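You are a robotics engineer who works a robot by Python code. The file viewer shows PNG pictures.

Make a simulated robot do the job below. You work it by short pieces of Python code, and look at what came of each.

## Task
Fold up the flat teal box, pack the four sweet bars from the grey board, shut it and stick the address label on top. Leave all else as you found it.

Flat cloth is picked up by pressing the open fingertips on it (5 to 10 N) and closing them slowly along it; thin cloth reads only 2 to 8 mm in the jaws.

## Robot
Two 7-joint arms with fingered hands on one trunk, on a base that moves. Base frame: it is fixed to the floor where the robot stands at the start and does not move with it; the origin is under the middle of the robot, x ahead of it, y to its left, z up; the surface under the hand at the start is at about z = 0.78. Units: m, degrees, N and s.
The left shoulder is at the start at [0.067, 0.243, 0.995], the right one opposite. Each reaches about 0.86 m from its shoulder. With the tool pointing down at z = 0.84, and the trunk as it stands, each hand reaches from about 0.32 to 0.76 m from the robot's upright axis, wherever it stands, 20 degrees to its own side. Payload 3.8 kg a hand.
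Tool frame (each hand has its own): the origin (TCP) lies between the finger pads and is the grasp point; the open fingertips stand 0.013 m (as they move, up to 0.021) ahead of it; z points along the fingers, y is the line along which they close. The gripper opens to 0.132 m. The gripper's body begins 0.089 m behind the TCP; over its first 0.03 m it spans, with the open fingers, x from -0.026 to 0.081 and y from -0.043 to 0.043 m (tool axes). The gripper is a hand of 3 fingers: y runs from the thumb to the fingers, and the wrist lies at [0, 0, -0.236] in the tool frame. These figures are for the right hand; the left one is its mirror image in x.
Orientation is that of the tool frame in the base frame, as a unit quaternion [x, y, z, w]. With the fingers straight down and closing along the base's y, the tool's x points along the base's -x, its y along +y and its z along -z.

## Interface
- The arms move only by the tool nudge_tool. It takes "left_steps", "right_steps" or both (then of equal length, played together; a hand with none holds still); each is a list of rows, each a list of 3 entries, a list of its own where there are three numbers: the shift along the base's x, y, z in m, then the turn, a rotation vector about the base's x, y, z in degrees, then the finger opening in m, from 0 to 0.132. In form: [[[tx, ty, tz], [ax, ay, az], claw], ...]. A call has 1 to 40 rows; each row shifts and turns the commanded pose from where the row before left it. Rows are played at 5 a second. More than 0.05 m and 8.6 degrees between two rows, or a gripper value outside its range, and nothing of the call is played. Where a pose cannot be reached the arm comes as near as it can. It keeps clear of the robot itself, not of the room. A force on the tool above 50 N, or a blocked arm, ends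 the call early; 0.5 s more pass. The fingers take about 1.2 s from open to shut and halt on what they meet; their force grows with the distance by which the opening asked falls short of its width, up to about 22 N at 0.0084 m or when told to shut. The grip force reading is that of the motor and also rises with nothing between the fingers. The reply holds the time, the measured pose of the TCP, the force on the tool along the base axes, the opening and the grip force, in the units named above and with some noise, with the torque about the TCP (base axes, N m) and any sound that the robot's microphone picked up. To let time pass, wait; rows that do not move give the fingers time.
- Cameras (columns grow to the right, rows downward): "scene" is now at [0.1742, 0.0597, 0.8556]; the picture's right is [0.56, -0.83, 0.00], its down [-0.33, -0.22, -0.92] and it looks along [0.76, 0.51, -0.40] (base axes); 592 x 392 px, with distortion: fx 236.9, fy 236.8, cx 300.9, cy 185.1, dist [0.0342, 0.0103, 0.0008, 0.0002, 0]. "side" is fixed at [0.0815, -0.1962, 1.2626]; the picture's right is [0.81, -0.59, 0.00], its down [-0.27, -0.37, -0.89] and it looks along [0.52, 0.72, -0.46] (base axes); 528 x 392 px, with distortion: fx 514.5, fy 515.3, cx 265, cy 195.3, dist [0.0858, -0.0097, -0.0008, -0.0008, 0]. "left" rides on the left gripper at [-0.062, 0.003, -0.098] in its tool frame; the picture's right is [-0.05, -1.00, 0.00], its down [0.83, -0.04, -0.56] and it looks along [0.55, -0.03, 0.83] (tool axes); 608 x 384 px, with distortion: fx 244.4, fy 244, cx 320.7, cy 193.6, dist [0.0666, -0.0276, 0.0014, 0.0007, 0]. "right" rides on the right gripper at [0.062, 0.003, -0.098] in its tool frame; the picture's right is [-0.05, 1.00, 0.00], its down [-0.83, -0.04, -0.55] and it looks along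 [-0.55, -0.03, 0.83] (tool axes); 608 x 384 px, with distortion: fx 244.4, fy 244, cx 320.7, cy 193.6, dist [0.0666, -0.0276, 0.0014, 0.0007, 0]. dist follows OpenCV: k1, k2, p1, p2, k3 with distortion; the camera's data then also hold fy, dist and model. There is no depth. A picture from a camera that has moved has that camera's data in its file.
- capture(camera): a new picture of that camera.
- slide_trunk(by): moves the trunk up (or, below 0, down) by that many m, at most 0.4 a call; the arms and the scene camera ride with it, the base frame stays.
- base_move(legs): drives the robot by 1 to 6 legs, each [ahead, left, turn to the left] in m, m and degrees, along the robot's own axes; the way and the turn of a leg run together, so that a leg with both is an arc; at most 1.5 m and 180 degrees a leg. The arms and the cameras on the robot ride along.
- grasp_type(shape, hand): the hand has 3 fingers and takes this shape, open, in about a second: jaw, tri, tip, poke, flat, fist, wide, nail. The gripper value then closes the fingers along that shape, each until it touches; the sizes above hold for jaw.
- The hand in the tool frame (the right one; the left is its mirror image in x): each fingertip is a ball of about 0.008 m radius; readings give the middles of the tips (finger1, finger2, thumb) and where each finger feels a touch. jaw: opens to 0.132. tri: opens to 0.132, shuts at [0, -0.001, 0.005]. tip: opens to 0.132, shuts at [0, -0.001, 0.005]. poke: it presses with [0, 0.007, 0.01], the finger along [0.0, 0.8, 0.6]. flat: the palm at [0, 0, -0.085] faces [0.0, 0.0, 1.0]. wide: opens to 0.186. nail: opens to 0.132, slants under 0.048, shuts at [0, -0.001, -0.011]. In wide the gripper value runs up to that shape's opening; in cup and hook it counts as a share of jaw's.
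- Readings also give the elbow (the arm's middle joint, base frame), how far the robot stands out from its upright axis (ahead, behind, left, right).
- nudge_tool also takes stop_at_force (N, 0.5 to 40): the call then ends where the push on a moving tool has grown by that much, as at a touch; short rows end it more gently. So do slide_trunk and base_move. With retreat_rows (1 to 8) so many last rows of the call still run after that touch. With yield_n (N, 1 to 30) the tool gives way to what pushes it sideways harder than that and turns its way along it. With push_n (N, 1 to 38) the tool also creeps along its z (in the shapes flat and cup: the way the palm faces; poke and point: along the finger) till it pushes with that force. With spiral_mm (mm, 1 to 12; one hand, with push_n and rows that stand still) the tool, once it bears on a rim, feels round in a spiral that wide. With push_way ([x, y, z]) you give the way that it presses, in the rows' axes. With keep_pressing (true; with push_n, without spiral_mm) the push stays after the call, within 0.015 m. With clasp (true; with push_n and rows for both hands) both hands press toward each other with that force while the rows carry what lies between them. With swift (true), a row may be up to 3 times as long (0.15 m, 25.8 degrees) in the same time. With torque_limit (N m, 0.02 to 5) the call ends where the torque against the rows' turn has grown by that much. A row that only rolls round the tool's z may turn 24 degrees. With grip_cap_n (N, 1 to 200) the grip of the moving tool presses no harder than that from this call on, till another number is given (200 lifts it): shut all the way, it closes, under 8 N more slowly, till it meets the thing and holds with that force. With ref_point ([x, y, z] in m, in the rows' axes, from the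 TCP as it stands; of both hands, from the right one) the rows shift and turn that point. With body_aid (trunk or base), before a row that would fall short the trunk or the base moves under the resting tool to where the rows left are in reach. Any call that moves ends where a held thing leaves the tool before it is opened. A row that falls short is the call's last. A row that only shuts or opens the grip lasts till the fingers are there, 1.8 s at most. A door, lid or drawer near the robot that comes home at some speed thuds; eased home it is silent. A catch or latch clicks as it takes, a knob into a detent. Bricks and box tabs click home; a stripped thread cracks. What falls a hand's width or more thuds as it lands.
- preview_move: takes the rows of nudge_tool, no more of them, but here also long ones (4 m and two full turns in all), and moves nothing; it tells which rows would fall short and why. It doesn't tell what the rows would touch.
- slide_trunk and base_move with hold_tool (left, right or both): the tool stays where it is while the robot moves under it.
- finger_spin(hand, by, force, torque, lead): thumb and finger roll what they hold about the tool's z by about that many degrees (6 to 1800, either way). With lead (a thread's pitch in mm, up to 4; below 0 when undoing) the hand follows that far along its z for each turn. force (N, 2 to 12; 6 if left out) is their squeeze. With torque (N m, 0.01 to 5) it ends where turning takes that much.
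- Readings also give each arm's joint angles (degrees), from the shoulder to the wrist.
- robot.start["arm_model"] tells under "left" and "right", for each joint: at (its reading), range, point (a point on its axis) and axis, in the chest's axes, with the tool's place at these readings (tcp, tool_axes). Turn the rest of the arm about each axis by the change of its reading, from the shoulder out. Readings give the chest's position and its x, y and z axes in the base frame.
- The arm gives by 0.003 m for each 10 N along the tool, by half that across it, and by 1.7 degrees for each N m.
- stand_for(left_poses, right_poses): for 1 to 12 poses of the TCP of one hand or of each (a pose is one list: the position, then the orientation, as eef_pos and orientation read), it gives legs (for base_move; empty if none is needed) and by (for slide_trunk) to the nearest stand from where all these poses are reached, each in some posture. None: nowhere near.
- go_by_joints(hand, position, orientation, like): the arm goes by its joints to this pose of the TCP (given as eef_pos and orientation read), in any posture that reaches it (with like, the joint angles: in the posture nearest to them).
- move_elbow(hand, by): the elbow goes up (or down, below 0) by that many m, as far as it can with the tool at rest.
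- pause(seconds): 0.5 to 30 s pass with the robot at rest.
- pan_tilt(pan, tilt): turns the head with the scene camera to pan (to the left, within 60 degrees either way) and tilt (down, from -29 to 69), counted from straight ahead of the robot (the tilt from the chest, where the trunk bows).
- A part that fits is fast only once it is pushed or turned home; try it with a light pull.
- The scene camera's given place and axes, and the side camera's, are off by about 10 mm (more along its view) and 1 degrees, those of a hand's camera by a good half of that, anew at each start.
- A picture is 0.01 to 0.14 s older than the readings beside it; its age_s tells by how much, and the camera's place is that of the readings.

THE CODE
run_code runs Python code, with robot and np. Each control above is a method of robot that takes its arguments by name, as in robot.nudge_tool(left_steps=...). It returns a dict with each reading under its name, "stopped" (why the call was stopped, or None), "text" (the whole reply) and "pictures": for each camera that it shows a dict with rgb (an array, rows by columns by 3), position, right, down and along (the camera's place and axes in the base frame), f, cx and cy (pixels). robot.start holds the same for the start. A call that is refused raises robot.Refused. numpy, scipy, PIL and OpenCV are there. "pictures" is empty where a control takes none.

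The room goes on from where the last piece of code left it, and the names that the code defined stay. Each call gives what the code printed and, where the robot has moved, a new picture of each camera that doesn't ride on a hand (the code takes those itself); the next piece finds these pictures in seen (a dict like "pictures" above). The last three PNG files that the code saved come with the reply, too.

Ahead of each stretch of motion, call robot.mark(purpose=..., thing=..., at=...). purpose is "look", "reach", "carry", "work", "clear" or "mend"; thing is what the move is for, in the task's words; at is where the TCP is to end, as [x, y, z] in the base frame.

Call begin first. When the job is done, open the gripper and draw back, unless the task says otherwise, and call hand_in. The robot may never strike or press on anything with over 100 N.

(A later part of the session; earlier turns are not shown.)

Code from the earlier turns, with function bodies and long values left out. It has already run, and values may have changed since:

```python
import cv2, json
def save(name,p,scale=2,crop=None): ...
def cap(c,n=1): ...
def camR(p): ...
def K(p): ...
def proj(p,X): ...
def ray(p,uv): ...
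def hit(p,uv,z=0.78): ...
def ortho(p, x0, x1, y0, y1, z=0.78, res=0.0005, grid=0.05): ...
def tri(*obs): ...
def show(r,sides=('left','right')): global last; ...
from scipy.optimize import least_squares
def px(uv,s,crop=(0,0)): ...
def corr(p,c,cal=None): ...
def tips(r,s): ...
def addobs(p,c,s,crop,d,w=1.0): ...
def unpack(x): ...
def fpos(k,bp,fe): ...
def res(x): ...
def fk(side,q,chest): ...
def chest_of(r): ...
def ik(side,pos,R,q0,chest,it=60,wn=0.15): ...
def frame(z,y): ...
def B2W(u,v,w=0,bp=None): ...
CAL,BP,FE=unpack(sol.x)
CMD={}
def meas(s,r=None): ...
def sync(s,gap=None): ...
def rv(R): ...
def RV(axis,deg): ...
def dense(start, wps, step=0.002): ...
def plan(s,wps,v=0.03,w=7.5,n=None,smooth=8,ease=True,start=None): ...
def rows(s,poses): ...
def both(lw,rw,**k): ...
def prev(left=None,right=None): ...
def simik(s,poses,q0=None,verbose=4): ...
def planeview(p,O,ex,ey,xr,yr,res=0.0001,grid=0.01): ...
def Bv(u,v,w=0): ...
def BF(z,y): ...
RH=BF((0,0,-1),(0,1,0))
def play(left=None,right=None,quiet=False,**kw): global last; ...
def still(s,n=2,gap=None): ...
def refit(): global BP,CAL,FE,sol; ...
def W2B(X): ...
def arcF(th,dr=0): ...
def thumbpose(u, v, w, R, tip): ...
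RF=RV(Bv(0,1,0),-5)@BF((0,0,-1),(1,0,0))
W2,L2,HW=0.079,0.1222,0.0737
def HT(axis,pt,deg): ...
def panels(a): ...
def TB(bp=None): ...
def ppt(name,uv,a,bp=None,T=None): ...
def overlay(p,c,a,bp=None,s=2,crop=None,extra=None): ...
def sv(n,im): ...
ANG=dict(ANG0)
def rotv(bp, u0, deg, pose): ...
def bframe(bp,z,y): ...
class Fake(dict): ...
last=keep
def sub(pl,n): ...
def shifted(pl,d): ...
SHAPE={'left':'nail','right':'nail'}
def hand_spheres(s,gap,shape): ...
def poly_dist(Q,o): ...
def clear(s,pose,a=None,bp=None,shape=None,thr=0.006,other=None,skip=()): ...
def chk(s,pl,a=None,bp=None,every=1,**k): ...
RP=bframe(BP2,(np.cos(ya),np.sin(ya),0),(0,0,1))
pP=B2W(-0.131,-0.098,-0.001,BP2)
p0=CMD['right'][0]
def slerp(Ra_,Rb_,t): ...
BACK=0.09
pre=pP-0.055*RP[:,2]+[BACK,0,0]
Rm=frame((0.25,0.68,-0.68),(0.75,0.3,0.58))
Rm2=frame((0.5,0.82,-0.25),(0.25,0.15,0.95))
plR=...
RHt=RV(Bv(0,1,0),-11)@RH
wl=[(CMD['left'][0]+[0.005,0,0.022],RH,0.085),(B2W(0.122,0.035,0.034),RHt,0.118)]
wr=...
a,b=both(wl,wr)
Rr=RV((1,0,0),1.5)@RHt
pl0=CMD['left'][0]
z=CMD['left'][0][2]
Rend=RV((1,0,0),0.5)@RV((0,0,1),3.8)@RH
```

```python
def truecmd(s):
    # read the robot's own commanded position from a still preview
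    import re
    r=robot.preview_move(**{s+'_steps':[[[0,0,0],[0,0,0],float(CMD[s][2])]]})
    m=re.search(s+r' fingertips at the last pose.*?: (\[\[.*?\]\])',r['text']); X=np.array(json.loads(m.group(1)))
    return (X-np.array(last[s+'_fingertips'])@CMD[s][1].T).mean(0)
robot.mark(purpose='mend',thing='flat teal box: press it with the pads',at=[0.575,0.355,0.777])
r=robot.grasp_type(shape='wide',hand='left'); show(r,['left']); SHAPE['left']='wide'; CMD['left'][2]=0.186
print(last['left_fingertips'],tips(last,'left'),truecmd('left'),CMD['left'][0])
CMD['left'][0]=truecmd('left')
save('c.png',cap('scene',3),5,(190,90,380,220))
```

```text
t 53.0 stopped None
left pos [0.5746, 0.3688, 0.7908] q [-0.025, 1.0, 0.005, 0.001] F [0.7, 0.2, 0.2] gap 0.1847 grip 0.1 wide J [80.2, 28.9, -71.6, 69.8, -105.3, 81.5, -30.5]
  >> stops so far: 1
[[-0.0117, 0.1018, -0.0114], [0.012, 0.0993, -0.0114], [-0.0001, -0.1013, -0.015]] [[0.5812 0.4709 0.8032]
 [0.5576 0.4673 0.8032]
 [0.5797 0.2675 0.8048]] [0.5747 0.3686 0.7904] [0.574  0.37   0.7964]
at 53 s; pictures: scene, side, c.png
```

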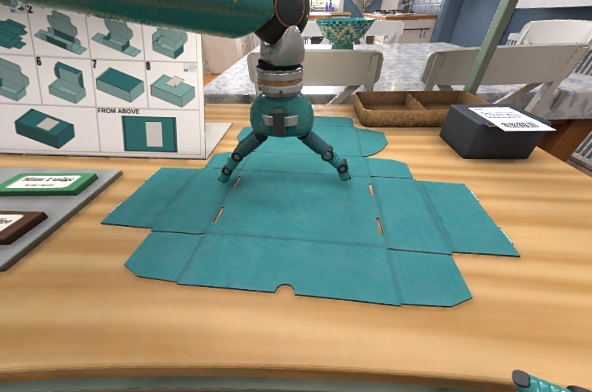

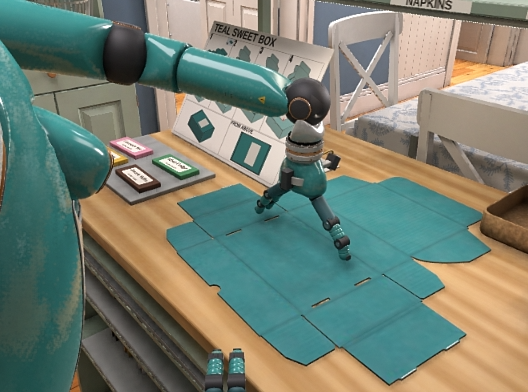

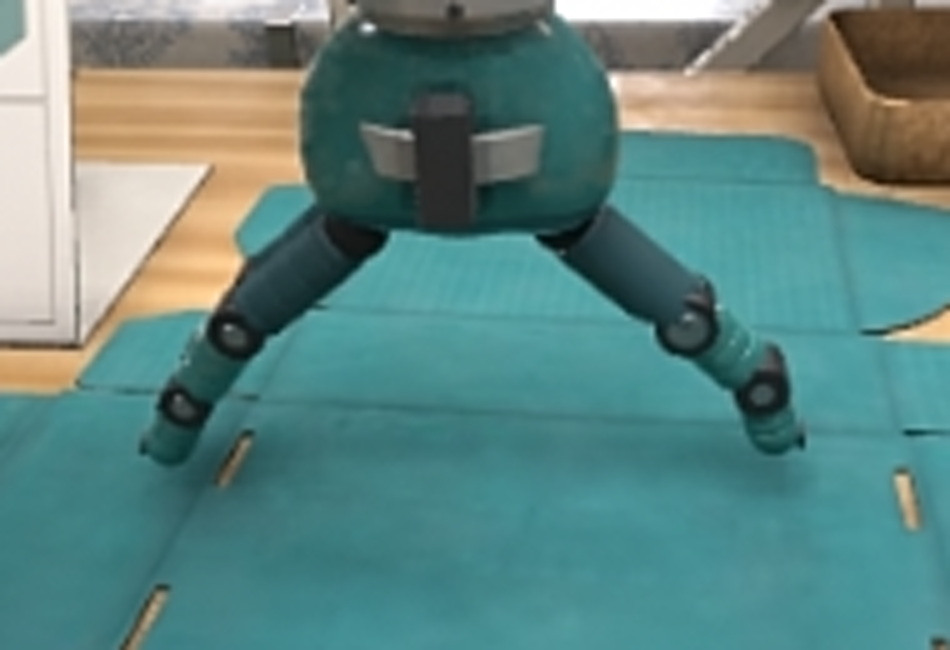

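```python
def tealness(im):
    f=im.astype(np.float32); return (f[...,1]+f[...,2])/2-f[...,0]
def outline_pts():
    half=[(-.1527,.011),(-.1527,.121),(-.1507,.121),(-.1474,.1712),(-.1347,.1953),(-.0815,.1953)]
    half2=[(-.0765,.204),(-.0735,.2744),(-.056,.2744)]; half3=[(-.028,.2744),(.028,.2744)]; half4=[(.056,.2744),(.0735,.2744),(.0765,.204)]
    half5=[(.0815,.1953),(.1347,.1953),(.1474,.1712)]; half6=[(.193,.161),(.2209,.177),(.2782,.1762),(.303,.112)]; half7=[(.375,.09),(.375,0)]
    P_=[];N=[]
    for s in (1,-1):
        for h in (half,half2,half3,half4,half5,half6,half7):
            for A,B_ in zip(h[:-1],h[1:]):
                A=np.array(A)*[1,s];B_=np.array(B_)*[1,s];L=np.linalg.norm(B_-A)
                if L<0.01: continue
                d=(B_-A)/L
                for t in np.arange(0.005,L-0.004,0.008): P_.append(A+d*t); N.append(np.array([-d[1],d[0]])*s)
    return np.array(P_),np.array(N)
def fitflat(views,bp,rng=(0.02,0.008,0.004)):
    from scipy.ndimage import map_coordinates
    P_,N=outline_pts(); bp=np.array(bp,float)
    for w in rng:
        rowsA=[];rb=[]
        c,s=np.cos(bp[3]),np.sin(bp[3]); Q=np.array([[c,-s],[s,c]]); Xw=P_@Q.T+bp[:2]; Nw=N@Q.T
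        for p,cn in views:
            q=corr(p,cn); tl=tealness(p['rgb']); ts=np.linspace(-w,w,41)
            X=np.concatenate([Xw[:,None]+ts[None,:,None]*Nw[:,None],np.full((len(Xw),41,1),0.7815)],-1); uv=proj(q,X)
            v=map_coordinates(tl,[uv[...,1],uv[...,0]],order=1,cval=np.nan)
            for i in range(len(Xw)):
                if np.isnan(v[i]).any() or v[i,0]<30 or v[i,-1]>-30: continue
                th=(v[i,0]+v[i,-1])/2; k=np.argmax(v[i]<th); t=ts[k-1]+(ts[k]-ts[k-1])*(v[i,k-1]-th)/(v[i,k-1]-v[i,k])
                d=Xw[i]-bp[:2]; rowsA.append([Nw[i,0],Nw[i,1],-Nw[i,0]*d[1]+Nw[i,1]*d[0]]); rb.append(t)
        A=np.array(rowsA);b=np.array(rb); x=least_squares(lambda x:(A@x-b)/0.001,np.zeros(3),loss='soft_l1').x
        bp[[0,1,3]]+=x
    print('fit',bp,np.degrees(bp[3]).round(2),len(b),np.median(np.abs(A@x-b)).round(4)); return bp
BP=fitflat([(cap('side',2),'side'),(cap('scene',2),'scene')],BP); bp0=BP.copy()
p0=CMD['left'][0]
robot.mark(purpose='carry',thing='flat teal box, front wall over the counter edge',at=[0.50,0.35,0.778])
pd=p0+[0,-0.012,-0.0125]
r=play(left=plan('left',[(pd,RV((1,0,0),0.4)@CMD['left'][1],None)],v=0.006)); 
r=play(left=still('left',3)+plan('left',[(pd+[-0.015,0,0],None,None)],v=0.006),push_n=6,push_way=[0,0,-1],keep_pressing=True)
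BP=fitflat([(cap('side',2),'side'),(cap('scene',2),'scene')],BP+[-0.007,0,0,0]); print(BP-bp0)
```

```text
fit [ 0.5334  0.3392  0.7815 -0.0124] -0.71 279 0.0002
t 54.2 stopped None
left pos [0.5756, 0.3566, 0.779] q [-0.025, 1.0, 0.005, 0.002] F [0.6, -0.1, 0.4] gap 0.1845 grip 0.1 wide J [80.0, 26.2, -72.3, 66.6, -105.9, 80.4, -30.8]
  >> left joints allow a turn about the tool's z of: [140.0, -210.0]
  >> stops so far: 1
t 56.0 stopped None
left pos [0.5627, 0.3577, 0.7754] q [-0.026, 1.0, 0.007, 0.003] F [2.3, -0.2, 8.1] gap 0.1852 grip 0.1 wide J [79.1, 27.5, -72.9, 70.9, -106.8, 80.4, -27.7]
  >> left_touch: [[-0.011, 0.101, -0.0054], [0.0123, 0.1019, -0.0058], [0.0005, -0.1025, -0.0102]]
  >> left joints allow a turn about the tool's z of: [140.0, -220.0]
  >> stops so far: 1
fit [ 0.5297  0.3393  0.7815 -0.0149] -0.86 281 0.0002
[-0.0037  0.0001  0.     -0.0026]
at 56 s; pictures: scene, side
```

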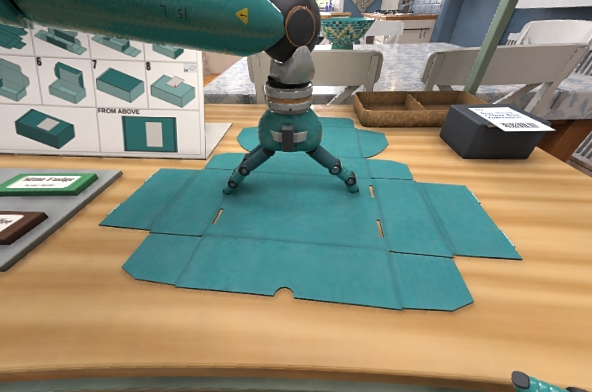

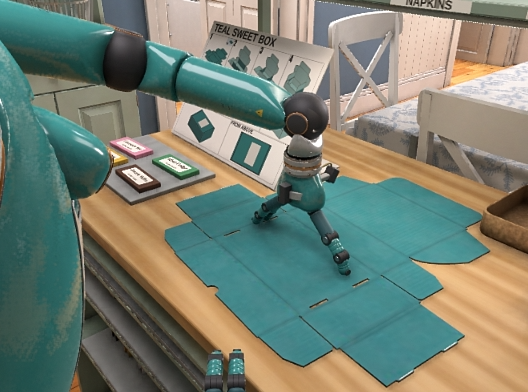

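```python
print(last['left_fingertips']); t_0=tips(last,'left'); print(t_0); bp0=BP.copy()
r=play(left=plan('left',[(CMD['left'][0]+[-0.02,-0.002,0],None,None)],v=0.007),push_n=7,push_way=[0,0,-1],keep_pressing=True)
print(last['left_fingertips'],tips(last,'left')-t_0)
BP=fitflat([(cap('side',2),'side'),(cap('scene',2),'scene')],BP+[-0.01,0,0,0]); print(BP-bp0)
```

```text
[[-0.0117, 0.1012, -0.0118], [0.0116, 0.1027, -0.0122], [0.0001, -0.1012, -0.0161]]
[[0.5691 0.4592 0.7887]
 [0.5457 0.4595 0.7889]
 [0.5678 0.2564 0.7901]]
t 57.5 stopped None
left pos [0.5411, 0.3546, 0.7749] q [-0.025, 1.0, 0.008, 0.003] F [2.1, 0.2, 5.9] gap 0.1852 grip 0.1 wide J [78.2, 29.1, -73.4, 76.9, -107.7, 81.0, -23.5]
  >> left_touch: [[-0.0116, 0.101, -0.0059], [0.0116, 0.1013, -0.0067], [0.0001, -0.1029, -0.009]]
  >> left joints allow a turn about the tool's z of: [150.0, -220.0]
  >> stops so far: 1
[[-0.0117, 0.1012, -0.0118], [0.0118, 0.102, -0.013], [0.0004, -0.1026, -0.0166]] [[-0.0214 -0.0031 -0.0003]
 [-0.0216 -0.0038  0.0005]
 [-0.022  -0.0046 -0.0002]]
fit [ 0.5248  0.3387  0.7815 -0.0204] -1.17 281 0.0002
[-0.0049 -0.0005  0.     -0.0055]
at 58 s; pictures: scene, side
```

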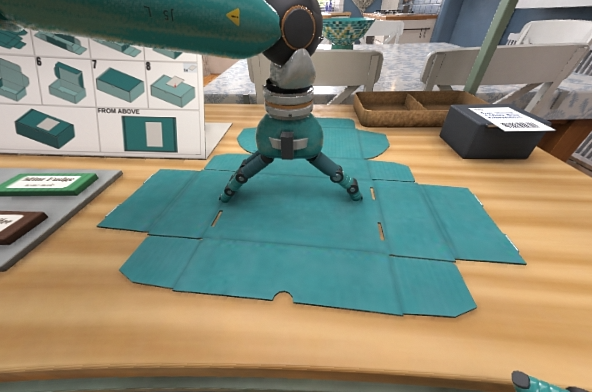

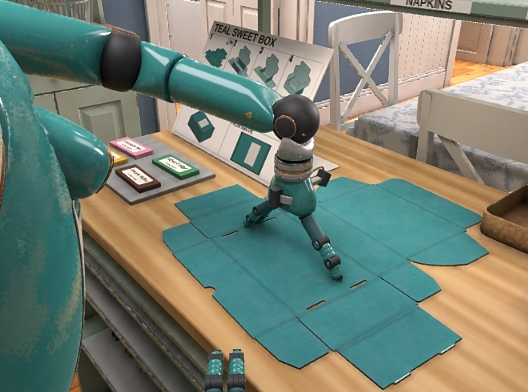

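```python
CMD['left'][0]=truecmd('left'); print(CMD['left'][0])
Rh=RV(Bv(0,1,0),-17)@BF((0,0,-1),(0,1,0))
gL,gR=0.012,0.075
# near finger (x_tool=+0.012) is the hook on both hands
hookL=lambda u,w: B2W(u,0.25,w)-Rh@np.array([0.012,gL/2+0.0085,0.005])
hookR=lambda u,w: B2W(u,-0.25,w)-Rh@np.array([0.012,gR/2+0.0085,0.005])
pr=CMD['right'][0]
wl=[(CMD['left'][0]+[0,0.005,0.035],None,0.16),(hookL(0.08,0.045),Rh,0.03),(hookL(0.089,0.014),Rh,gL)]
wr=[(pr+[0.003,-0.008,0.052],Rm2,0.07),((0.42,0.12,0.86),frame((0.35,0.55,-0.75),(0.1,0.8,0.55)),gR),(hookR(0.075,0.045),Rh,gR),(hookR(0.089,0.014),Rh,gR)]
a,b=both(wl,wr); print(len(a)); chk('right',b,ANG); chk('left',a[4:],ANG); simik('right',b,verbose=4); simik('left',a,verbose=8); _=prev(left=a,right=b)
```

```text
[0.5401 0.3537 0.7723]
18
r 0 [0.301 0.172 0.795] [-16.  49. -30. 114. -16.  29.  38.] 0.0 0.0 elb [-0.04 -0.17  0.96] wr [ 0.17 -0.02  0.81]
r 4 [0.342 0.151 0.844] [  8.  82. -46. 135. -12.  -1.  57.] 0.0 0.0 elb [ 0.09 -0.25  1.09] wr [ 0.24 -0.03  0.95]
r 8 [0.417 0.121 0.859] [  95.   87. -121.  134.   22.  -12.   35.] 0.0 0.0 elb [ 0.24 -0.21  1.24] wr [ 0.33 -0.01  1.03]
r 12 [0.519 0.077 0.846] [ 124.   60. -147.  114.   58.   -8.   14.] 0.026 2.8 elb [ 0.33 -0.09  1.32] wr [0.45 0.03 1.07]
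r 13 [0.545 0.066 0.843] [ 126.   54. -147.  109.   81.   -8.   -6.] 0.058 6.1 elb [ 0.35 -0.06  1.33] wr [0.48 0.05 1.08]
r 16 [0.612 0.041 0.817] [ 113.   51. -137.   90.   97.  -27.  -31.] 0.0 0.0 elb [ 0.37 -0.06  1.27] wr [0.54 0.04 1.04]
r 17 [0.618 0.041 0.804] [ 110.   51. -134.   87.   95.  -29.  -32.] 0.0 0.0 elb [ 0.37 -0.06  1.25] wr [0.55 0.04 1.03]
l 0 [0.54  0.355 0.781] [  79.   30.  -74.   77. -107.   81.  -24.] 0.0 0.0 elb [0.38 0.6  1.07] wr [0.54 0.35 1.02]
l 8 [0.579 0.463 0.821] [  79.   48.  -74.   89. -107.   75.  -30.] 0.0 0.0 elb [0.36 0.69 1.11] wr [0.54 0.46 1.05]
l 16 [0.626 0.572 0.812] [  75.   59.  -75.   86. -110.   62.  -43.] 0.0 0.0 elb [0.33 0.75 1.12] wr [0.56 0.57 1.04]
l 17 [0.629 0.572 0.804] [  74.   58.  -75.   84. -110.   61.  -43.] 0.0 0.0 elb [0.33 0.74 1.12] wr [0.56 0.57 1.03]
PREVIEW: every row is in reach
left fingertips at the last pose, as now bent (base frame): [[0.638, 0.674, 0.819], [0.615, 0.675, 0.813], [0.622, 0.47, 0.819]]
right fingertips at the last pose, as now bent (base frame): [[0.61, 0.084, 0.797], [0.633, 0.084, 0.804], [0.62, -0.003, 0.801]]
at 58 s; pictures: scene, side
```

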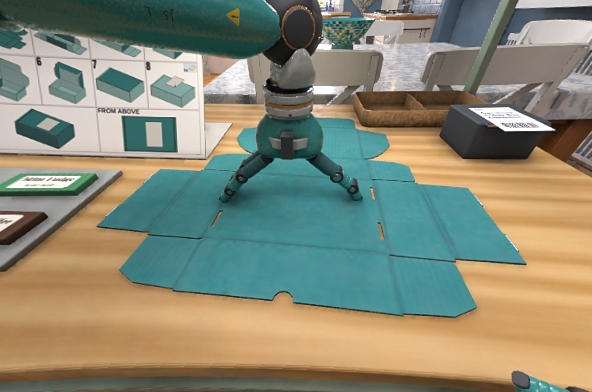

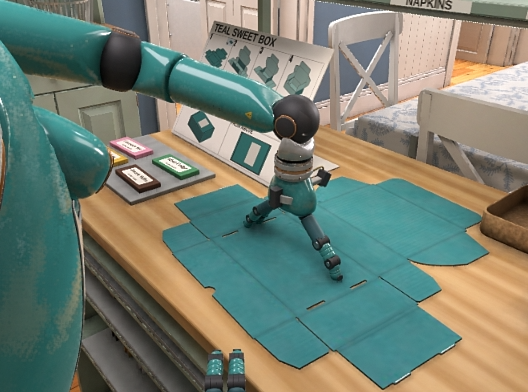

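```python
wr=[(pr+[0.003,-0.008,0.052],Rm2,0.07),((0.40,0.16,0.845),Rm,gR),((0.50,0.10,0.84),frame((0.25,0.2,-0.95),(0.35,0.9,0.28)),gR),(hookR(0.075,0.04),Rh,gR),(hookR(0.089,0.014),Rh,gR)]
a,b=both(wl,wr); print(len(a)); chk('right',b,ANG); o=simik('right',b,verbose=4); r=prev(left=a,right=b)
if 'every row' in r['text'] and max(x[1][3][2] for x in o)<1.2:
    robot.mark(purpose='mend',thing='rear edges of the side flaps of the teal box, to pull it forward',at=[float(x) for x in hookR(0.089,0.007)])
    r=play(left=a,right=b); print(W2B(tips(last,'left')),W2B(tips(last,'right')),last['left_fingertips'])
    save('c.png',cap('scene',3),3,(40,60,580,300))
```

```text
21
r 0 [0.301 0.172 0.795] [-16.  49. -30. 114. -16.  29.  38.] 0.0 0.0 elb [-0.04 -0.17  0.96] wr [ 0.17 -0.02  0.81]
r 4 [0.341 0.164 0.839] [ 11.  80. -49. 135.  -3.  -3.  66.] 0.0 0.0 elb [ 0.1  -0.25  1.08] wr [ 0.24 -0.02  0.94]
r 8 [0.41  0.154 0.844] [  94.   81. -121.  129.   40.   -5.   63.] 0.0 0.0 elb [ 0.27 -0.19  1.22] wr [0.35 0.   1.02]
r 12 [0.467 0.12  0.842] [ 123.   60. -147.  120.   49.   -5.   52.] 0.013 1.5 elb [ 0.33 -0.09  1.31] wr [0.42 0.04 1.06]
r 13 [0.482 0.111 0.841] [ 126.   56. -147.  118.   56.   -6.   45.] 0.037 4.1 elb [ 0.34 -0.07  1.33] wr [0.43 0.06 1.07]
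r 14 [0.496 0.102 0.84 ] [ 126.   54. -147.  116.   66.  -11.   31.] 0.028 3.1 elb [ 0.35 -0.06  1.33] wr [0.44 0.06 1.07]
r 16 [0.544 0.075 0.836] [ 122.   54. -145.  106.   90.  -18.   -5.] 0.0 0.0 elb [ 0.35 -0.06  1.31] wr [0.48 0.05 1.06]
r 20 [0.618 0.041 0.804] [ 108.   53. -130.   87.   93.  -31.  -31.] 0.0 0.0 elb [ 0.37 -0.07  1.24] wr [0.55 0.04 1.03]
PREVIEW: every row is in reach
left fingertips at the last pose, as now bent (base frame): [[0.639, 0.673, 0.819], [0.615, 0.674, 0.813], [0.622, 0.469, 0.82]]
right fingertips at the last pose, as now bent (base frame): [[0.61, 0.085, 0.797], [0.633, 0.084, 0.804], [0.62, -0.003, 0.801]]
at 58 s; pictures: scene, side
```

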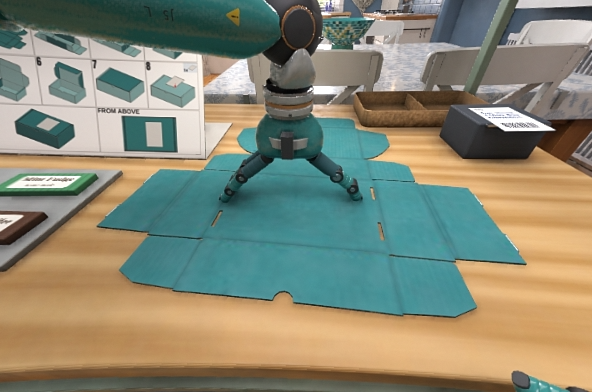

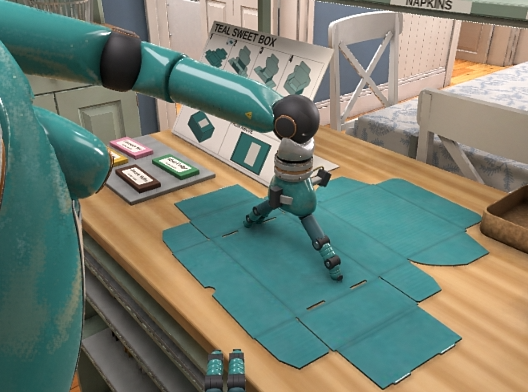

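```python
wr=[(pr+[0.003,-0.008,0.052],Rm2,0.07),((0.42,0.12,0.855),frame((0.3,0.55,-0.78),(0.2,0.78,0.58)),gR),(hookR(0.075,0.042),Rh,gR),(hookR(0.089,0.014),Rh,gR)]
a,b=both(wl,wr); chk('right',b,ANG); r=prev(left=a,right=b)
if 'every row' in r['text']:
    robot.mark(purpose='mend',thing='rear edges of the side flaps of the teal box, to pull it forward',at=[float(x) for x in hookR(0.089,0.007)])
    r=play(left=a,right=b); print(W2B(tips(last,'left')),W2B(tips(last,'right')),last['left_fingertips'],last['right_elbow'])
    save('c.png',cap('scene',3),3,(40,60,580,300))
```

```text
PREVIEW: every row is in reach
left fingertips at the last pose, as now bent (base frame): [[0.639, 0.673, 0.819], [0.616, 0.675, 0.813], [0.622, 0.47, 0.819]]
right fingertips at the last pose, as now bent (base frame): [[0.609, 0.084, 0.797], [0.632, 0.084, 0.804], [0.619, -0.003, 0.8]]
t 62.0 stopped None
left pos [0.6287, 0.5732, 0.8026] q [0.008, 0.989, -0.001, 0.149] F [-0.6, 0.2, -0.8] gap 0.0119 grip 0.1 wide J [71.0, 57.2, -69.5, 84.6, -112.9, 63.8, -44.2]
right pos [0.6198, 0.0408, 0.8043] q [0.011, 0.989, -0.001, 0.146] F [-0.3, 0.1, 0.8] gap 0.0738 grip 0.0 nail J [103.7, 55.2, -123.0, 87.0, 89.1, -35.7, -31.8]
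  >> left joints allow a turn about the tool's z of: [130.0, -250.0]
  >> right joints allow a turn about the tool's z of: [200.0, -140.0]
  >> stops so far: 1
[[0.1128 0.2507 0.0192]
 [0.089  0.2504 0.0128]
 [0.1008 0.2207 0.0168]] [[ 0.092  -0.2509  0.0152]
 [ 0.1138 -0.2509  0.0211]
 [ 0.1027 -0.3423  0.0191]] [[-0.0126, 0.0141, 0.0059], [0.012, 0.0139, 0.005], [-0.0003, -0.0158, 0.0046]] [0.3695, -0.0847, 1.2285]
at 62 s; pictures: scene, side, c.png
```

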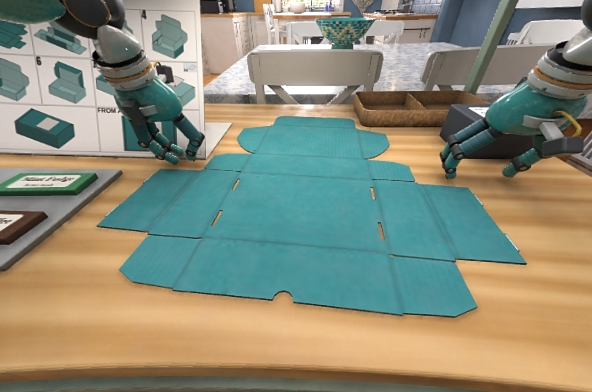

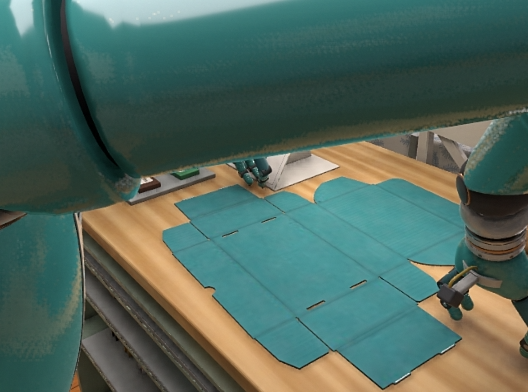

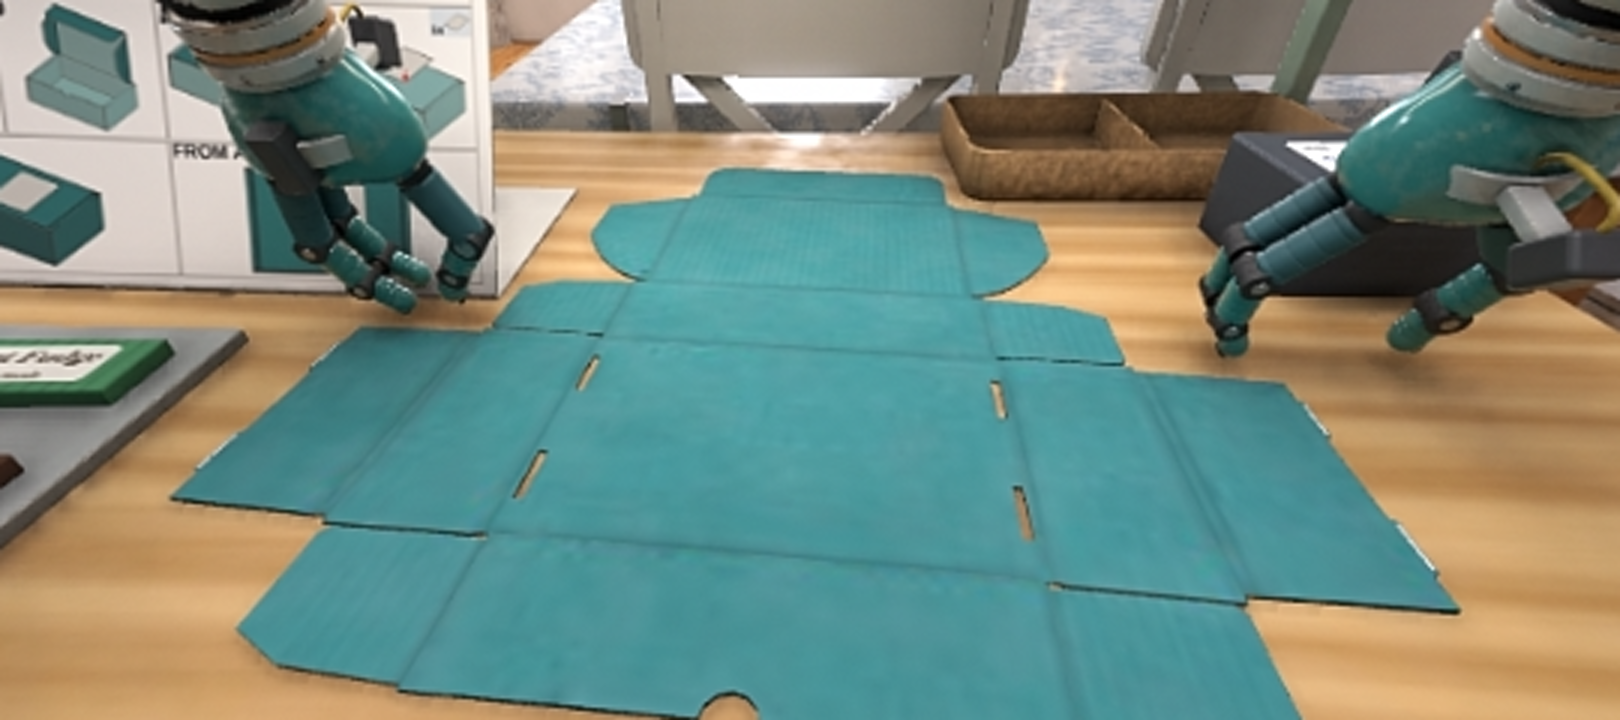

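```python
robot.mark(purpose='carry',thing='flat teal box, front wall over the counter edge',at=[0.559,0.041,0.796])
a=plan('left',[(CMD['left'][0]+[-0.001,0,-0.005],None,None)],n=3); b=plan('right',[(CMD['right'][0]+[-0.003,0,-0.0075],None,None)],n=3)
r=play(left=a,right=b)
a,b=both([(CMD['left'][0]+[-0.0955,0,0],None,None)],[(CMD['right'][0]+[-0.058,0,0],None,None)],v=0.009)
r=play(left=still('left',3)+a,right=still('right',3)+b,push_n=3,push_way=[0,0,-1],keep_pressing=True)
BP=fitflat([(cap('side',2),'side'),(cap('scene',2),'scene')],np.array([0.4565,0.339,0.7815,0.056]))
print(W2B(tips(last,'left')),W2B(tips(last,'right')))
```

```text
t 63.0 stopped None
left pos [0.6283, 0.5726, 0.7994] q [0.008, 0.989, -0.001, 0.149] F [0.2, 0.7, 1.4] gap 0.0116 grip 0.2 wide J [70.5, 57.1, -69.7, 84.7, -113.3, 63.4, -43.9]
right pos [0.6172, 0.0421, 0.7975] q [0.012, 0.989, 0.0, 0.147] F [1.9, 0.0, 3.0] gap 0.0731 grip 0.1 nail J [103.1, 55.1, -123.1, 87.2, 87.9, -34.9, -30.7]
  >> left_touch: [-, [0.0151, 0.0138, 0.0143], -]
  >> right_touch: [[0.0162, 0.0457, 0.0143], -, -]
  >> left joints allow a turn about the tool's z of: [130.0, -250.0]
  >> right joints allow a turn about the tool's z of: [200.0, -140.0]
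  >> stops so far: 1
t 66.3 stopped None
left pos [0.5348, 0.5724, 0.7987] q [0.008, 0.988, 0.0, 0.151] F [1.4, 0.6, 4.2] gap 0.0114 grip 0.1 wide J [64.0, 67.6, -69.6, 108.7, -121.0, 65.1, -29.2]
right pos [0.5579, 0.0408, 0.7976] q [0.009, 0.989, 0.0, 0.149] F [1.5, 0.1, 2.5] gap 0.0742 grip 0.1 nail J [105.1, 61.0, -125.5, 102.5, 71.9, -35.7, -14.2]
  >> left_touch: [-, [0.0165, 0.0137, 0.0129], -]
  >> right_touch: [[0.0159, 0.0458, 0.0132], -, -]
  >> left joints allow a turn about the tool's z of: [150.0, -250.0]
  >> right joints allow a turn about the tool's z of: [200.0, -170.0]
  >> stops so far: 1
fit [0.4585 0.3335 0.7815 0.0547] 3.13 177 0.0004
[[0.104  0.2475 0.0154]
 [0.0803 0.249  0.0089]
 [0.0898 0.2185 0.0129]] [[ 0.0775 -0.2521  0.0085]
 [ 0.0992 -0.2536  0.0145]
 [ 0.0817 -0.3441  0.0123]]
at 66 s; pictures: scene, side
```

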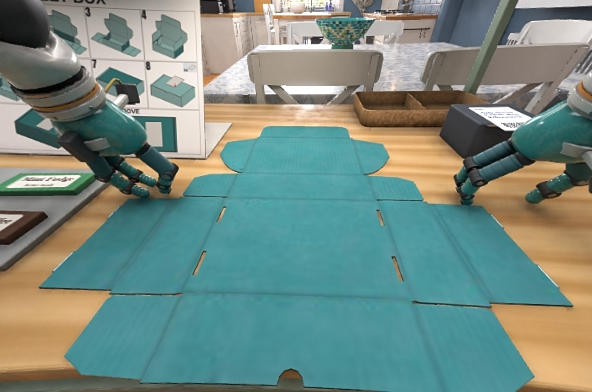

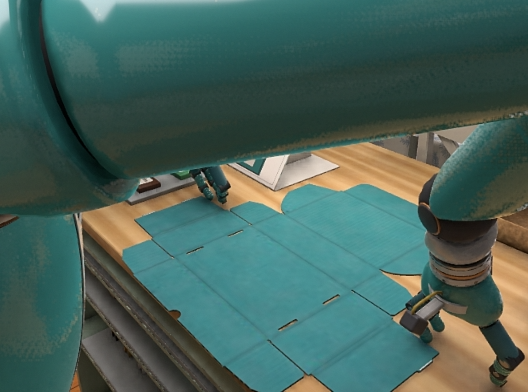

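```python
robot.mark(purpose='carry',thing='flat teal box, front wall over the counter edge',at=[0.468,0.049,0.797])
r=robot.base_move(legs=[[-0.091,0.008,0]]); show(r); print(r['robot x, y, heading'],r['chest position'])
for s in ('left','right'):
    sync(s); CMD[s][0]=truecmd(s)
Cn=cap('scene',3); Sn=cap('side',3)
BP=fitflat([(Sn,'side'),(Cn,'scene')],np.array([0.368,0.337,0.7815,0.055]))
print(W2B(tips(last,'left')),W2B(tips(last,'right')))
sv('a.png',overlay(Cn,'scene',ANG,s=2)); sv('b.png',overlay(Sn,'side',ANG,s=2))
```

```text
t 67.9 stopped None
left pos [0.4422, 0.5803, 0.7995] q [0.008, 0.989, 0.001, 0.15] F [1.1, 0.1, 2.6] gap 0.0115 grip 0.0 wide J [64.0, 67.7, -69.6, 108.8, -120.9, 65.2, -29.2]
right pos [0.4677, 0.0483, 0.7985] q [0.008, 0.989, 0.0, 0.147] F [-0.8, -1.3, 2.7] gap 0.0739 grip 0.0 nail J [105.0, 61.0, -125.5, 102.6, 71.9, -35.7, -14.4]
  >> left_touch: [-, [0.0162, 0.0131, 0.0148], -]
  >> right_touch: [[0.0164, 0.0477, 0.0141], -, -]
  >> stops so far: 1
[-0.0453, 0.3154, 0.4] [-0.0477, 0.3136, 1.1687]
fit [0.3625 0.341  0.7815 0.0568] 3.25 100 0.0003
[[0.108  0.2475 0.0162]
 [0.0846 0.2488 0.0087]
 [0.0937 0.2185 0.0136]] [[ 0.0827 -0.2526  0.0094]
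 [ 0.1044 -0.2541  0.0153]
 [ 0.0868 -0.3446  0.0132]]
at 68 s; pictures: scene, side, a.png, b.png
```

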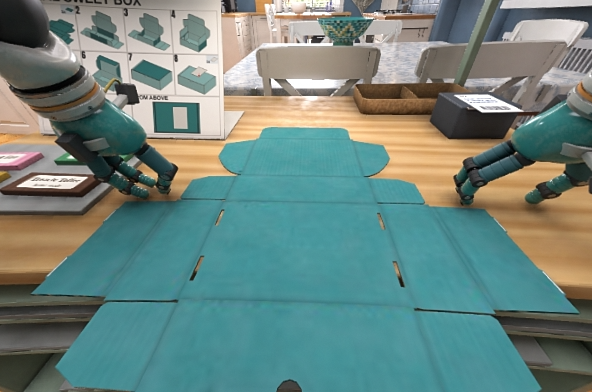

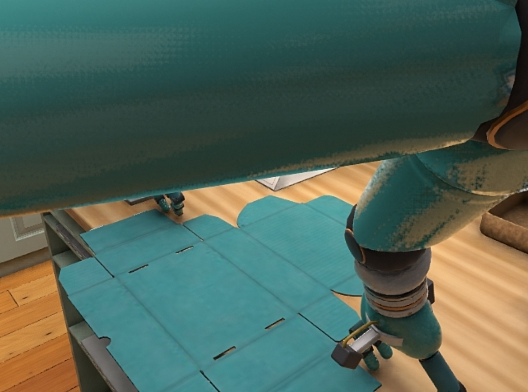

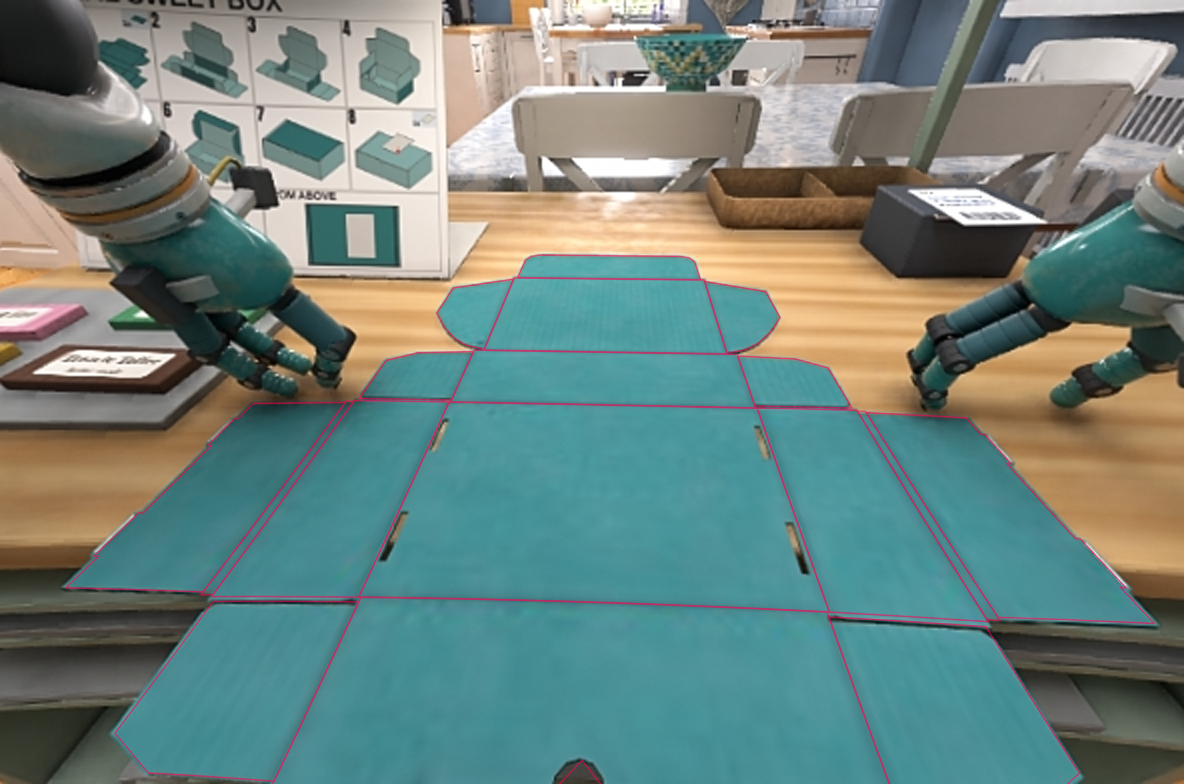

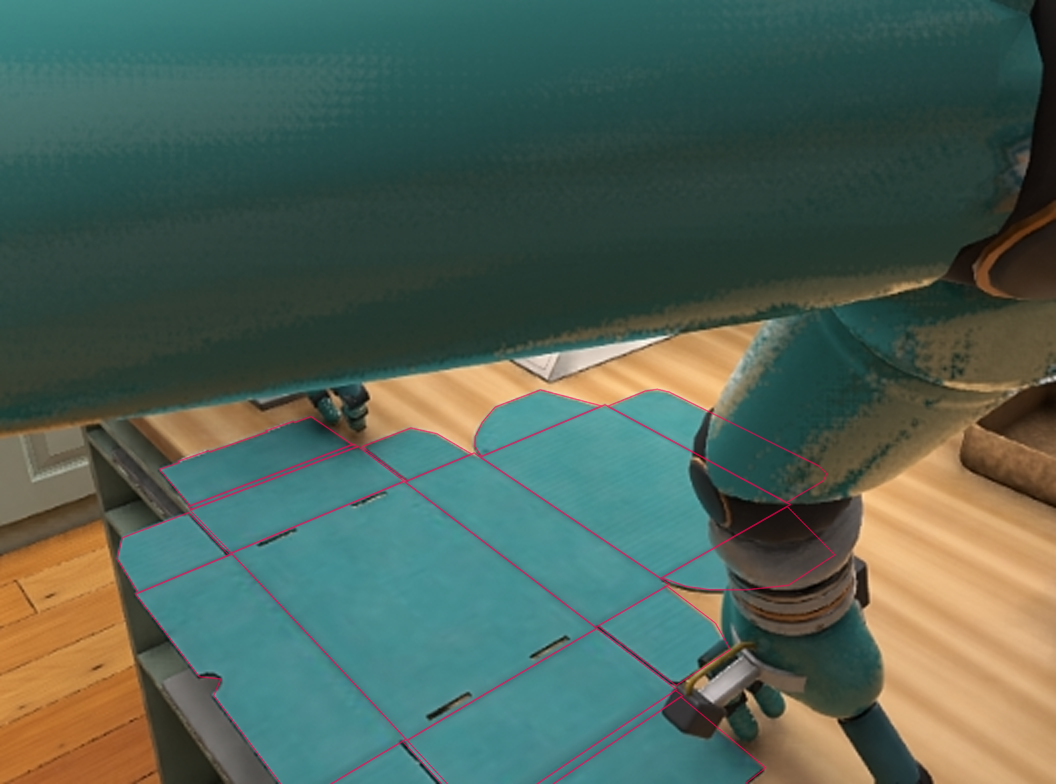

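```python
ya=np.radians(53); RP=bframe(BP,(np.cos(ya),np.sin(ya),0),(0,0,1)); pP=B2W(-0.131,-0.099,0); pP[2]=0.7815
pre=pP-0.05*RP[:,2]
RH=BF((0,0,-1),(0,1,0)); RHt=RV(Bv(0,1,0),-4)@RH
robot.mark(purpose='reach',thing='front wall of the teal box',at=[float(x) for x in pP])
r=robot.grasp_type(shape='jaw',hand='right'); last=r; SHAPE['right']='jaw'; CMD['right'][2]=0.132
wl=[(CMD['left'][0]+[0.008,-0.004,0.025],None,None),(B2W(0.128,0.08,0.04),RHt,0.05),(B2W(0.128,0.035,0.02),RHt,0.06)]
wr=[(CMD['right'][0]+[0.003,0,0.03],None,0.12),((0.37,0.11,0.855),frame((0.3,0.55,-0.78),(0.2,0.78,0.58)),0.08),((0.255,0.15,0.84),Rm2,0.06),(pre+[-0.005,-0.005,0.015],RP,0.05),(pre,RP,0.05)]
a,b=both(wl,wr); print(len(a)); chk('right',b,ANG); chk('left',a,ANG); o=simik('right',b,verbose=4); r=prev(left=a,right=b)
arc=[rotv(BP,W2,t,(pP,RP,0)) for t in list(range(10,111,10))+list(range(100,-1,-20))]+[rotv(BP,-W2,t,(pP,RP,0)) for t in range(15,121,15)]
r2=prev(right=sub(b,12)+[[pP,RP,0.04]]+arc)
```

```text
17
  r 13 ['FR:thtip -2']
  r 14 ['FR:thtip0 -4']
r 0 [0.469 0.049 0.812] [ 106.   63. -124.  104.   74.  -38.  -17.] 0.0 0.0 elb [ 0.25 -0.11  1.24] wr [0.4  0.05 1.04]
r 4 [0.41  0.086 0.844] [  99.   79. -115.  117.   80.  -26.  -18.] 0.0 0.0 elb [ 0.19 -0.18  1.24] wr [0.34 0.   1.06]
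r 8 [0.336 0.122 0.851] [  76.   90. -104.  127.   80.   -1.  -19.] 0.0 0.0 elb [ 0.12 -0.22  1.2 ] wr [ 0.25 -0.04  1.  ]
r 12 [0.259 0.149 0.84 ] [  52.   85. -105.  128.   73.   36.  -20.] 0.0 0.0 elb [ 0.1  -0.23  1.14] wr [ 0.14 -0.05  0.9 ]
r 16 [0.21  0.193 0.782] [  36.   64. -103.  111.   64.   57.  -33.] 0.0 0.0 elb [ 0.09 -0.19  1.01] wr [ 0.08 -0.    0.78]
PREVIEW: every row is in reach
left fingertips at the last pose, as now bent (base frame): [[0.5, 0.397, 0.797], [0.476, 0.396, 0.796], [0.49, 0.368, 0.797]]
right fingertips at the last pose, as now bent (base frame): [[0.203, 0.205, 0.854], [0.223, 0.19, 0.854], [0.213, 0.197, 0.707]]
PREVIEW: every row is in reach
right fingertips at the last pose, as now bent (base frame): [[0.382, 0.255, 0.794], [0.373, 0.239, 0.778], [0.251, 0.239, 0.859]]
at 69 s; pictures: scene, side
```

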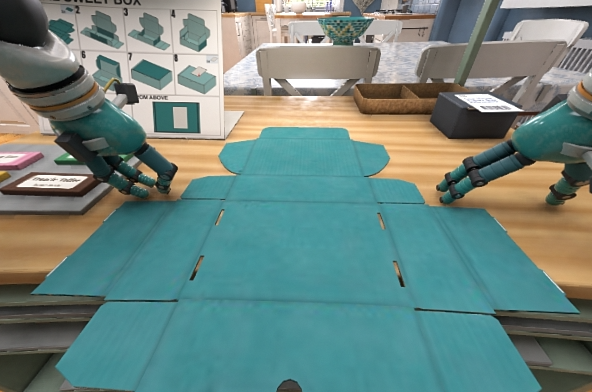

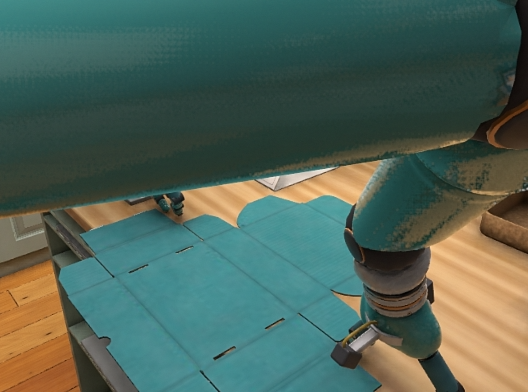

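```python
wr=[(CMD['right'][0]+[0.003,0,0.03],None,0.12),((0.37,0.10,0.855),frame((0.3,0.55,-0.78),(0.2,0.78,0.58)),0.08),((0.245,0.11,0.838),Rm2,0.06),((0.207,0.135,0.79),RP,0.05),(pre,RP,0.05)]
a,b=both(wl,wr); print(len(a)); chk('right',b,ANG,thr=0.008); r=prev(left=a,right=b)
if 'every row' in r['text']:
    r=play(left=a,right=b); print(W2B(tips(last,'left')),W2B(tips(last,'right')),last['right_elbow'])
    Rn=cap('right',3); sv('r.png',overlay(Rn,'right',ANG,s=2))
    r=prev(right=[[pP,RP,0.04]]+arc)
```

```text
18
PREVIEW: every row is in reach
left fingertips at the last pose, as now bent (base frame): [[0.5, 0.398, 0.797], [0.476, 0.397, 0.795], [0.49, 0.368, 0.797]]
right fingertips at the last pose, as now bent (base frame): [[0.203, 0.205, 0.854], [0.223, 0.191, 0.854], [0.213, 0.197, 0.707]]
t 73.4 stopped None
left pos [0.4895, 0.3824, 0.8015] q [-0.028, 0.999, 0.0, 0.034] F [-0.3, 0.8, 0.2] gap 0.059 grip 0.1 wide J [79.6, 32.0, -70.9, 75.5, -108.4, 80.4, -27.3]
right pos [0.2093, 0.1934, 0.7809] q [0.206, 0.676, 0.676, 0.208] F [-0.1, -1.2, -0.4] gap 0.0496 grip 0.1 jaw J [-21.3, 30.3, -17.1, 108.6, 134.9, -42.5, -124.4]
  >> left joints allow a turn about the tool's z of: [140.0, -220.0]
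  >> right joints allow a turn about the tool's z of: [320.0, -60.0]
  >> stops so far: 1
[[ 0.1426  0.0721  0.0147]
 [ 0.1175  0.071   0.0139]
 [ 0.1297 -0.0047  0.0163]] [[-0.1678 -0.1262  0.0327]
 [-0.1481 -0.1412  0.0325]
 [-0.1588 -0.1356 -0.034 ]] [-0.1788, -0.0803, 0.9199]
PREVIEW: every row is in reach
right fingertips at the last pose, as now bent (base frame): [[0.347, 0.253, 0.814], [0.338, 0.238, 0.797], [0.286, 0.241, 0.84]]
at 73 s; pictures: scene, side, r.png
```

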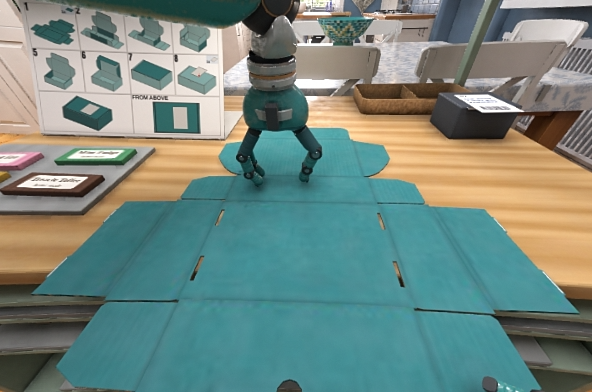

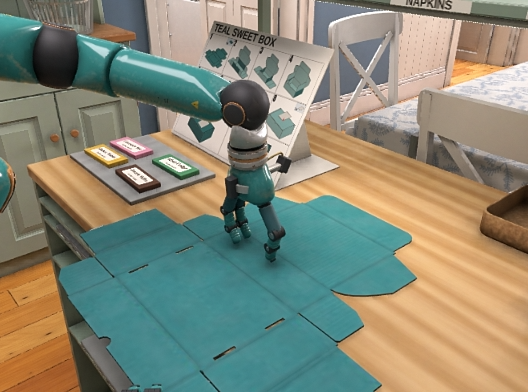

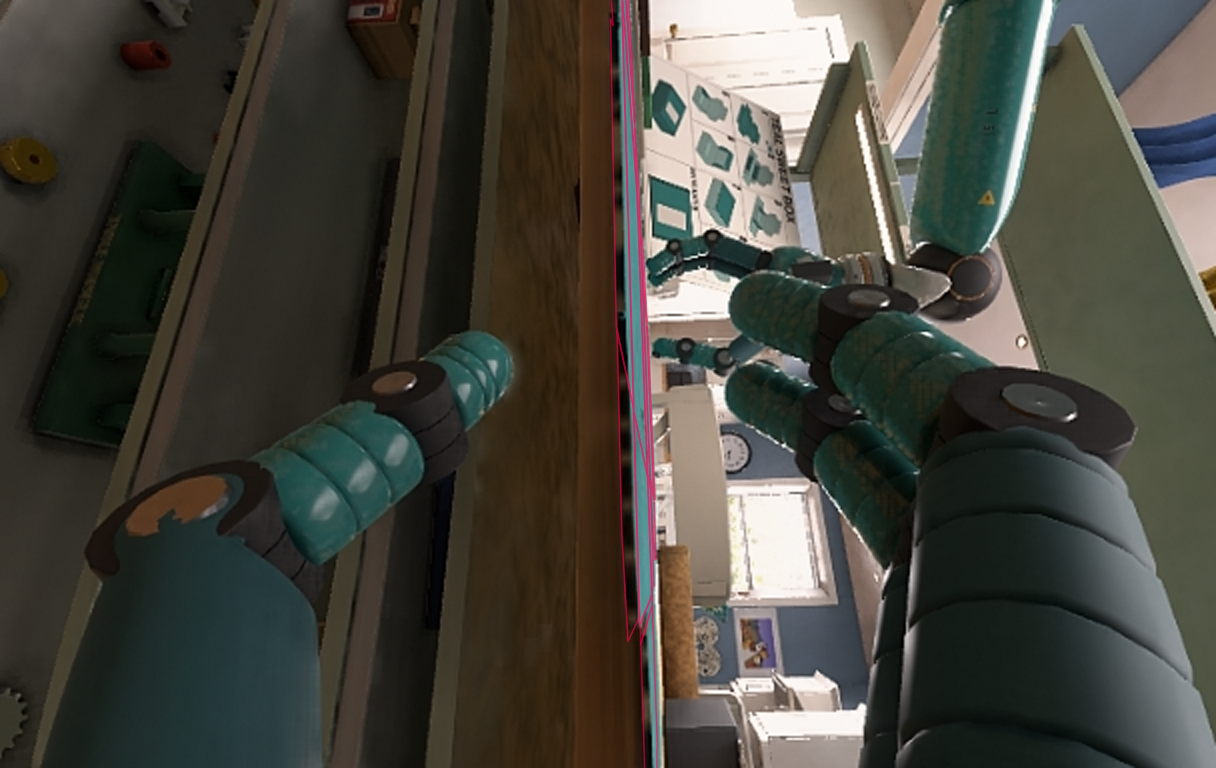

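```python
robot.mark(purpose='reach',thing='front wall of the teal box',at=[float(x) for x in pP])
Rl=RV(Bv(1,0,0),1.2)@RV(Bv(0,1,0),-1.5)@RH
a,b=both([(CMD['left'][0]+[0,0,-0.006],Rl,None)],[(pP,RP,0.02)],v=0.015)
r=play(left=a,right=b+[[pP,RP,0.0]]*3,grip_cap_n=200)
robot.mark(purpose='work',thing='hold down the back wall of the teal box',at=[float(x) for x in CMD['left'][0]])
r=play(left=still('left',4),push_n=10,push_way=[0,0,-1],keep_pressing=True); show(r,['right'])
print(W2B(tips(last,'left')),W2B(tips(last,'right')),last['right_fingertips'])
Rn=cap('right',3); sv('r.png',overlay(Rn,'right',ANG,s=2))
BP=fitflat([(cap('side',2),'side'),(cap('scene',2),'scene')],BP,rng=(0.005,0.004))
```

```text
t 76.5 stopped None
left pos [0.4881, 0.3839, 0.7971] q [-0.028, 0.999, 0.008, 0.013] F [0.2, 1.4, 3.1] gap 0.06 grip 0.2 wide J [80.2, 30.4, -71.0, 71.9, -106.7, 81.9, -29.4]
right pos [0.2375, 0.2353, 0.7822] q [0.206, 0.676, 0.676, 0.208] F [1.1, 0.6, -0.4] gap 0.0007 grip 22.3 jaw J [-15.3, 28.1, -22.4, 108.5, 131.3, -35.6, -121.5]
  >> left_mean force: [0.27, 1.08, 4.66]
  >> left_touch: [-, -, [0.0053, -0.0445, 0.0145]]
  >> right_mean force: [0.81, -0.02, 0.13]
  >> right_touch: [[0.0124, 0.0007, 0.0046], [-0.0126, 0.001, 0.0048], [0.0001, -0.0025, 0.0026]]
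  >> left joints allow a turn about the tool's z of: [140.0, -230.0]
  >> right joints allow a turn about the tool's z of: [320.0, -60.0]
  >> stops so far: 1
t 77.5 stopped None
left pos [0.4882, 0.3836, 0.7966] q [-0.028, 0.999, 0.008, 0.013] F [-2.1, 1.4, 10.2] gap 0.0599 grip 0.1 wide J [80.2, 30.2, -71.0, 71.5, -106.6, 81.8, -29.6]
  >> left_mean force: [-1.23, 1.6, 8.63]
  >> left_touch: [[-0.0079, 0.0385, 0.0144], [0.016, 0.0387, 0.0141], [0.0056, -0.0428, 0.0137]]
  >> right_mean force: [1.76, 0.64, 0.1]
  >> right_touch: [[0.0128, 0.0011, 0.004], [-0.0122, 0.001, 0.0043], [-0.0005, -0.0013, 0.0035]]
  >> left joints allow a turn about the tool's z of: [140.0, -230.0]
  >> stops so far: 1
t 77.5 stopped None
right pos [0.2374, 0.2353, 0.7823] q [0.207, 0.676, 0.677, 0.207] F [2.1, -0.2, 0.2] gap 0.0007 grip 21.7 jaw J [-15.3, 28.1, -22.4, 108.4, 131.3, -35.6, -121.5]
  >> left_mean force: [-1.23, 1.6, 8.63]
  >> left_touch: [[-0.0079, 0.0385, 0.0144], [0.016, 0.0387, 0.0141], [0.0056, -0.0428, 0.0137]]
  >> right_mean force: [1.76, 0.64, 0.1]
  >> right_touch: [[0.0128, 0.0011, 0.004], [-0.0122, 0.001, 0.0043], [-0.0005, -0.0013, 0.0035]]
  >> left joints allow a turn about the tool's z of: [140.0, -230.0]
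  >> stops so far: 1
[[ 0.1411  0.0735  0.0099]
 [ 0.1164  0.0744  0.0099]
 [ 0.1283 -0.0033  0.0107]] [[-0.1375 -0.0876  0.0081]
 [-0.1185 -0.1014  0.0072]
 [-0.1288 -0.0961 -0.0074]] [[0.0118, 0.0073, 0.0046], [-0.0116, 0.0064, 0.0051], [-0.0002, -0.0082, 0.0031]]
fit [0.3617 0.341  0.7815 0.0558] 3.2 156 0.0003
at 78 s; pictures: scene, side, r.png
```

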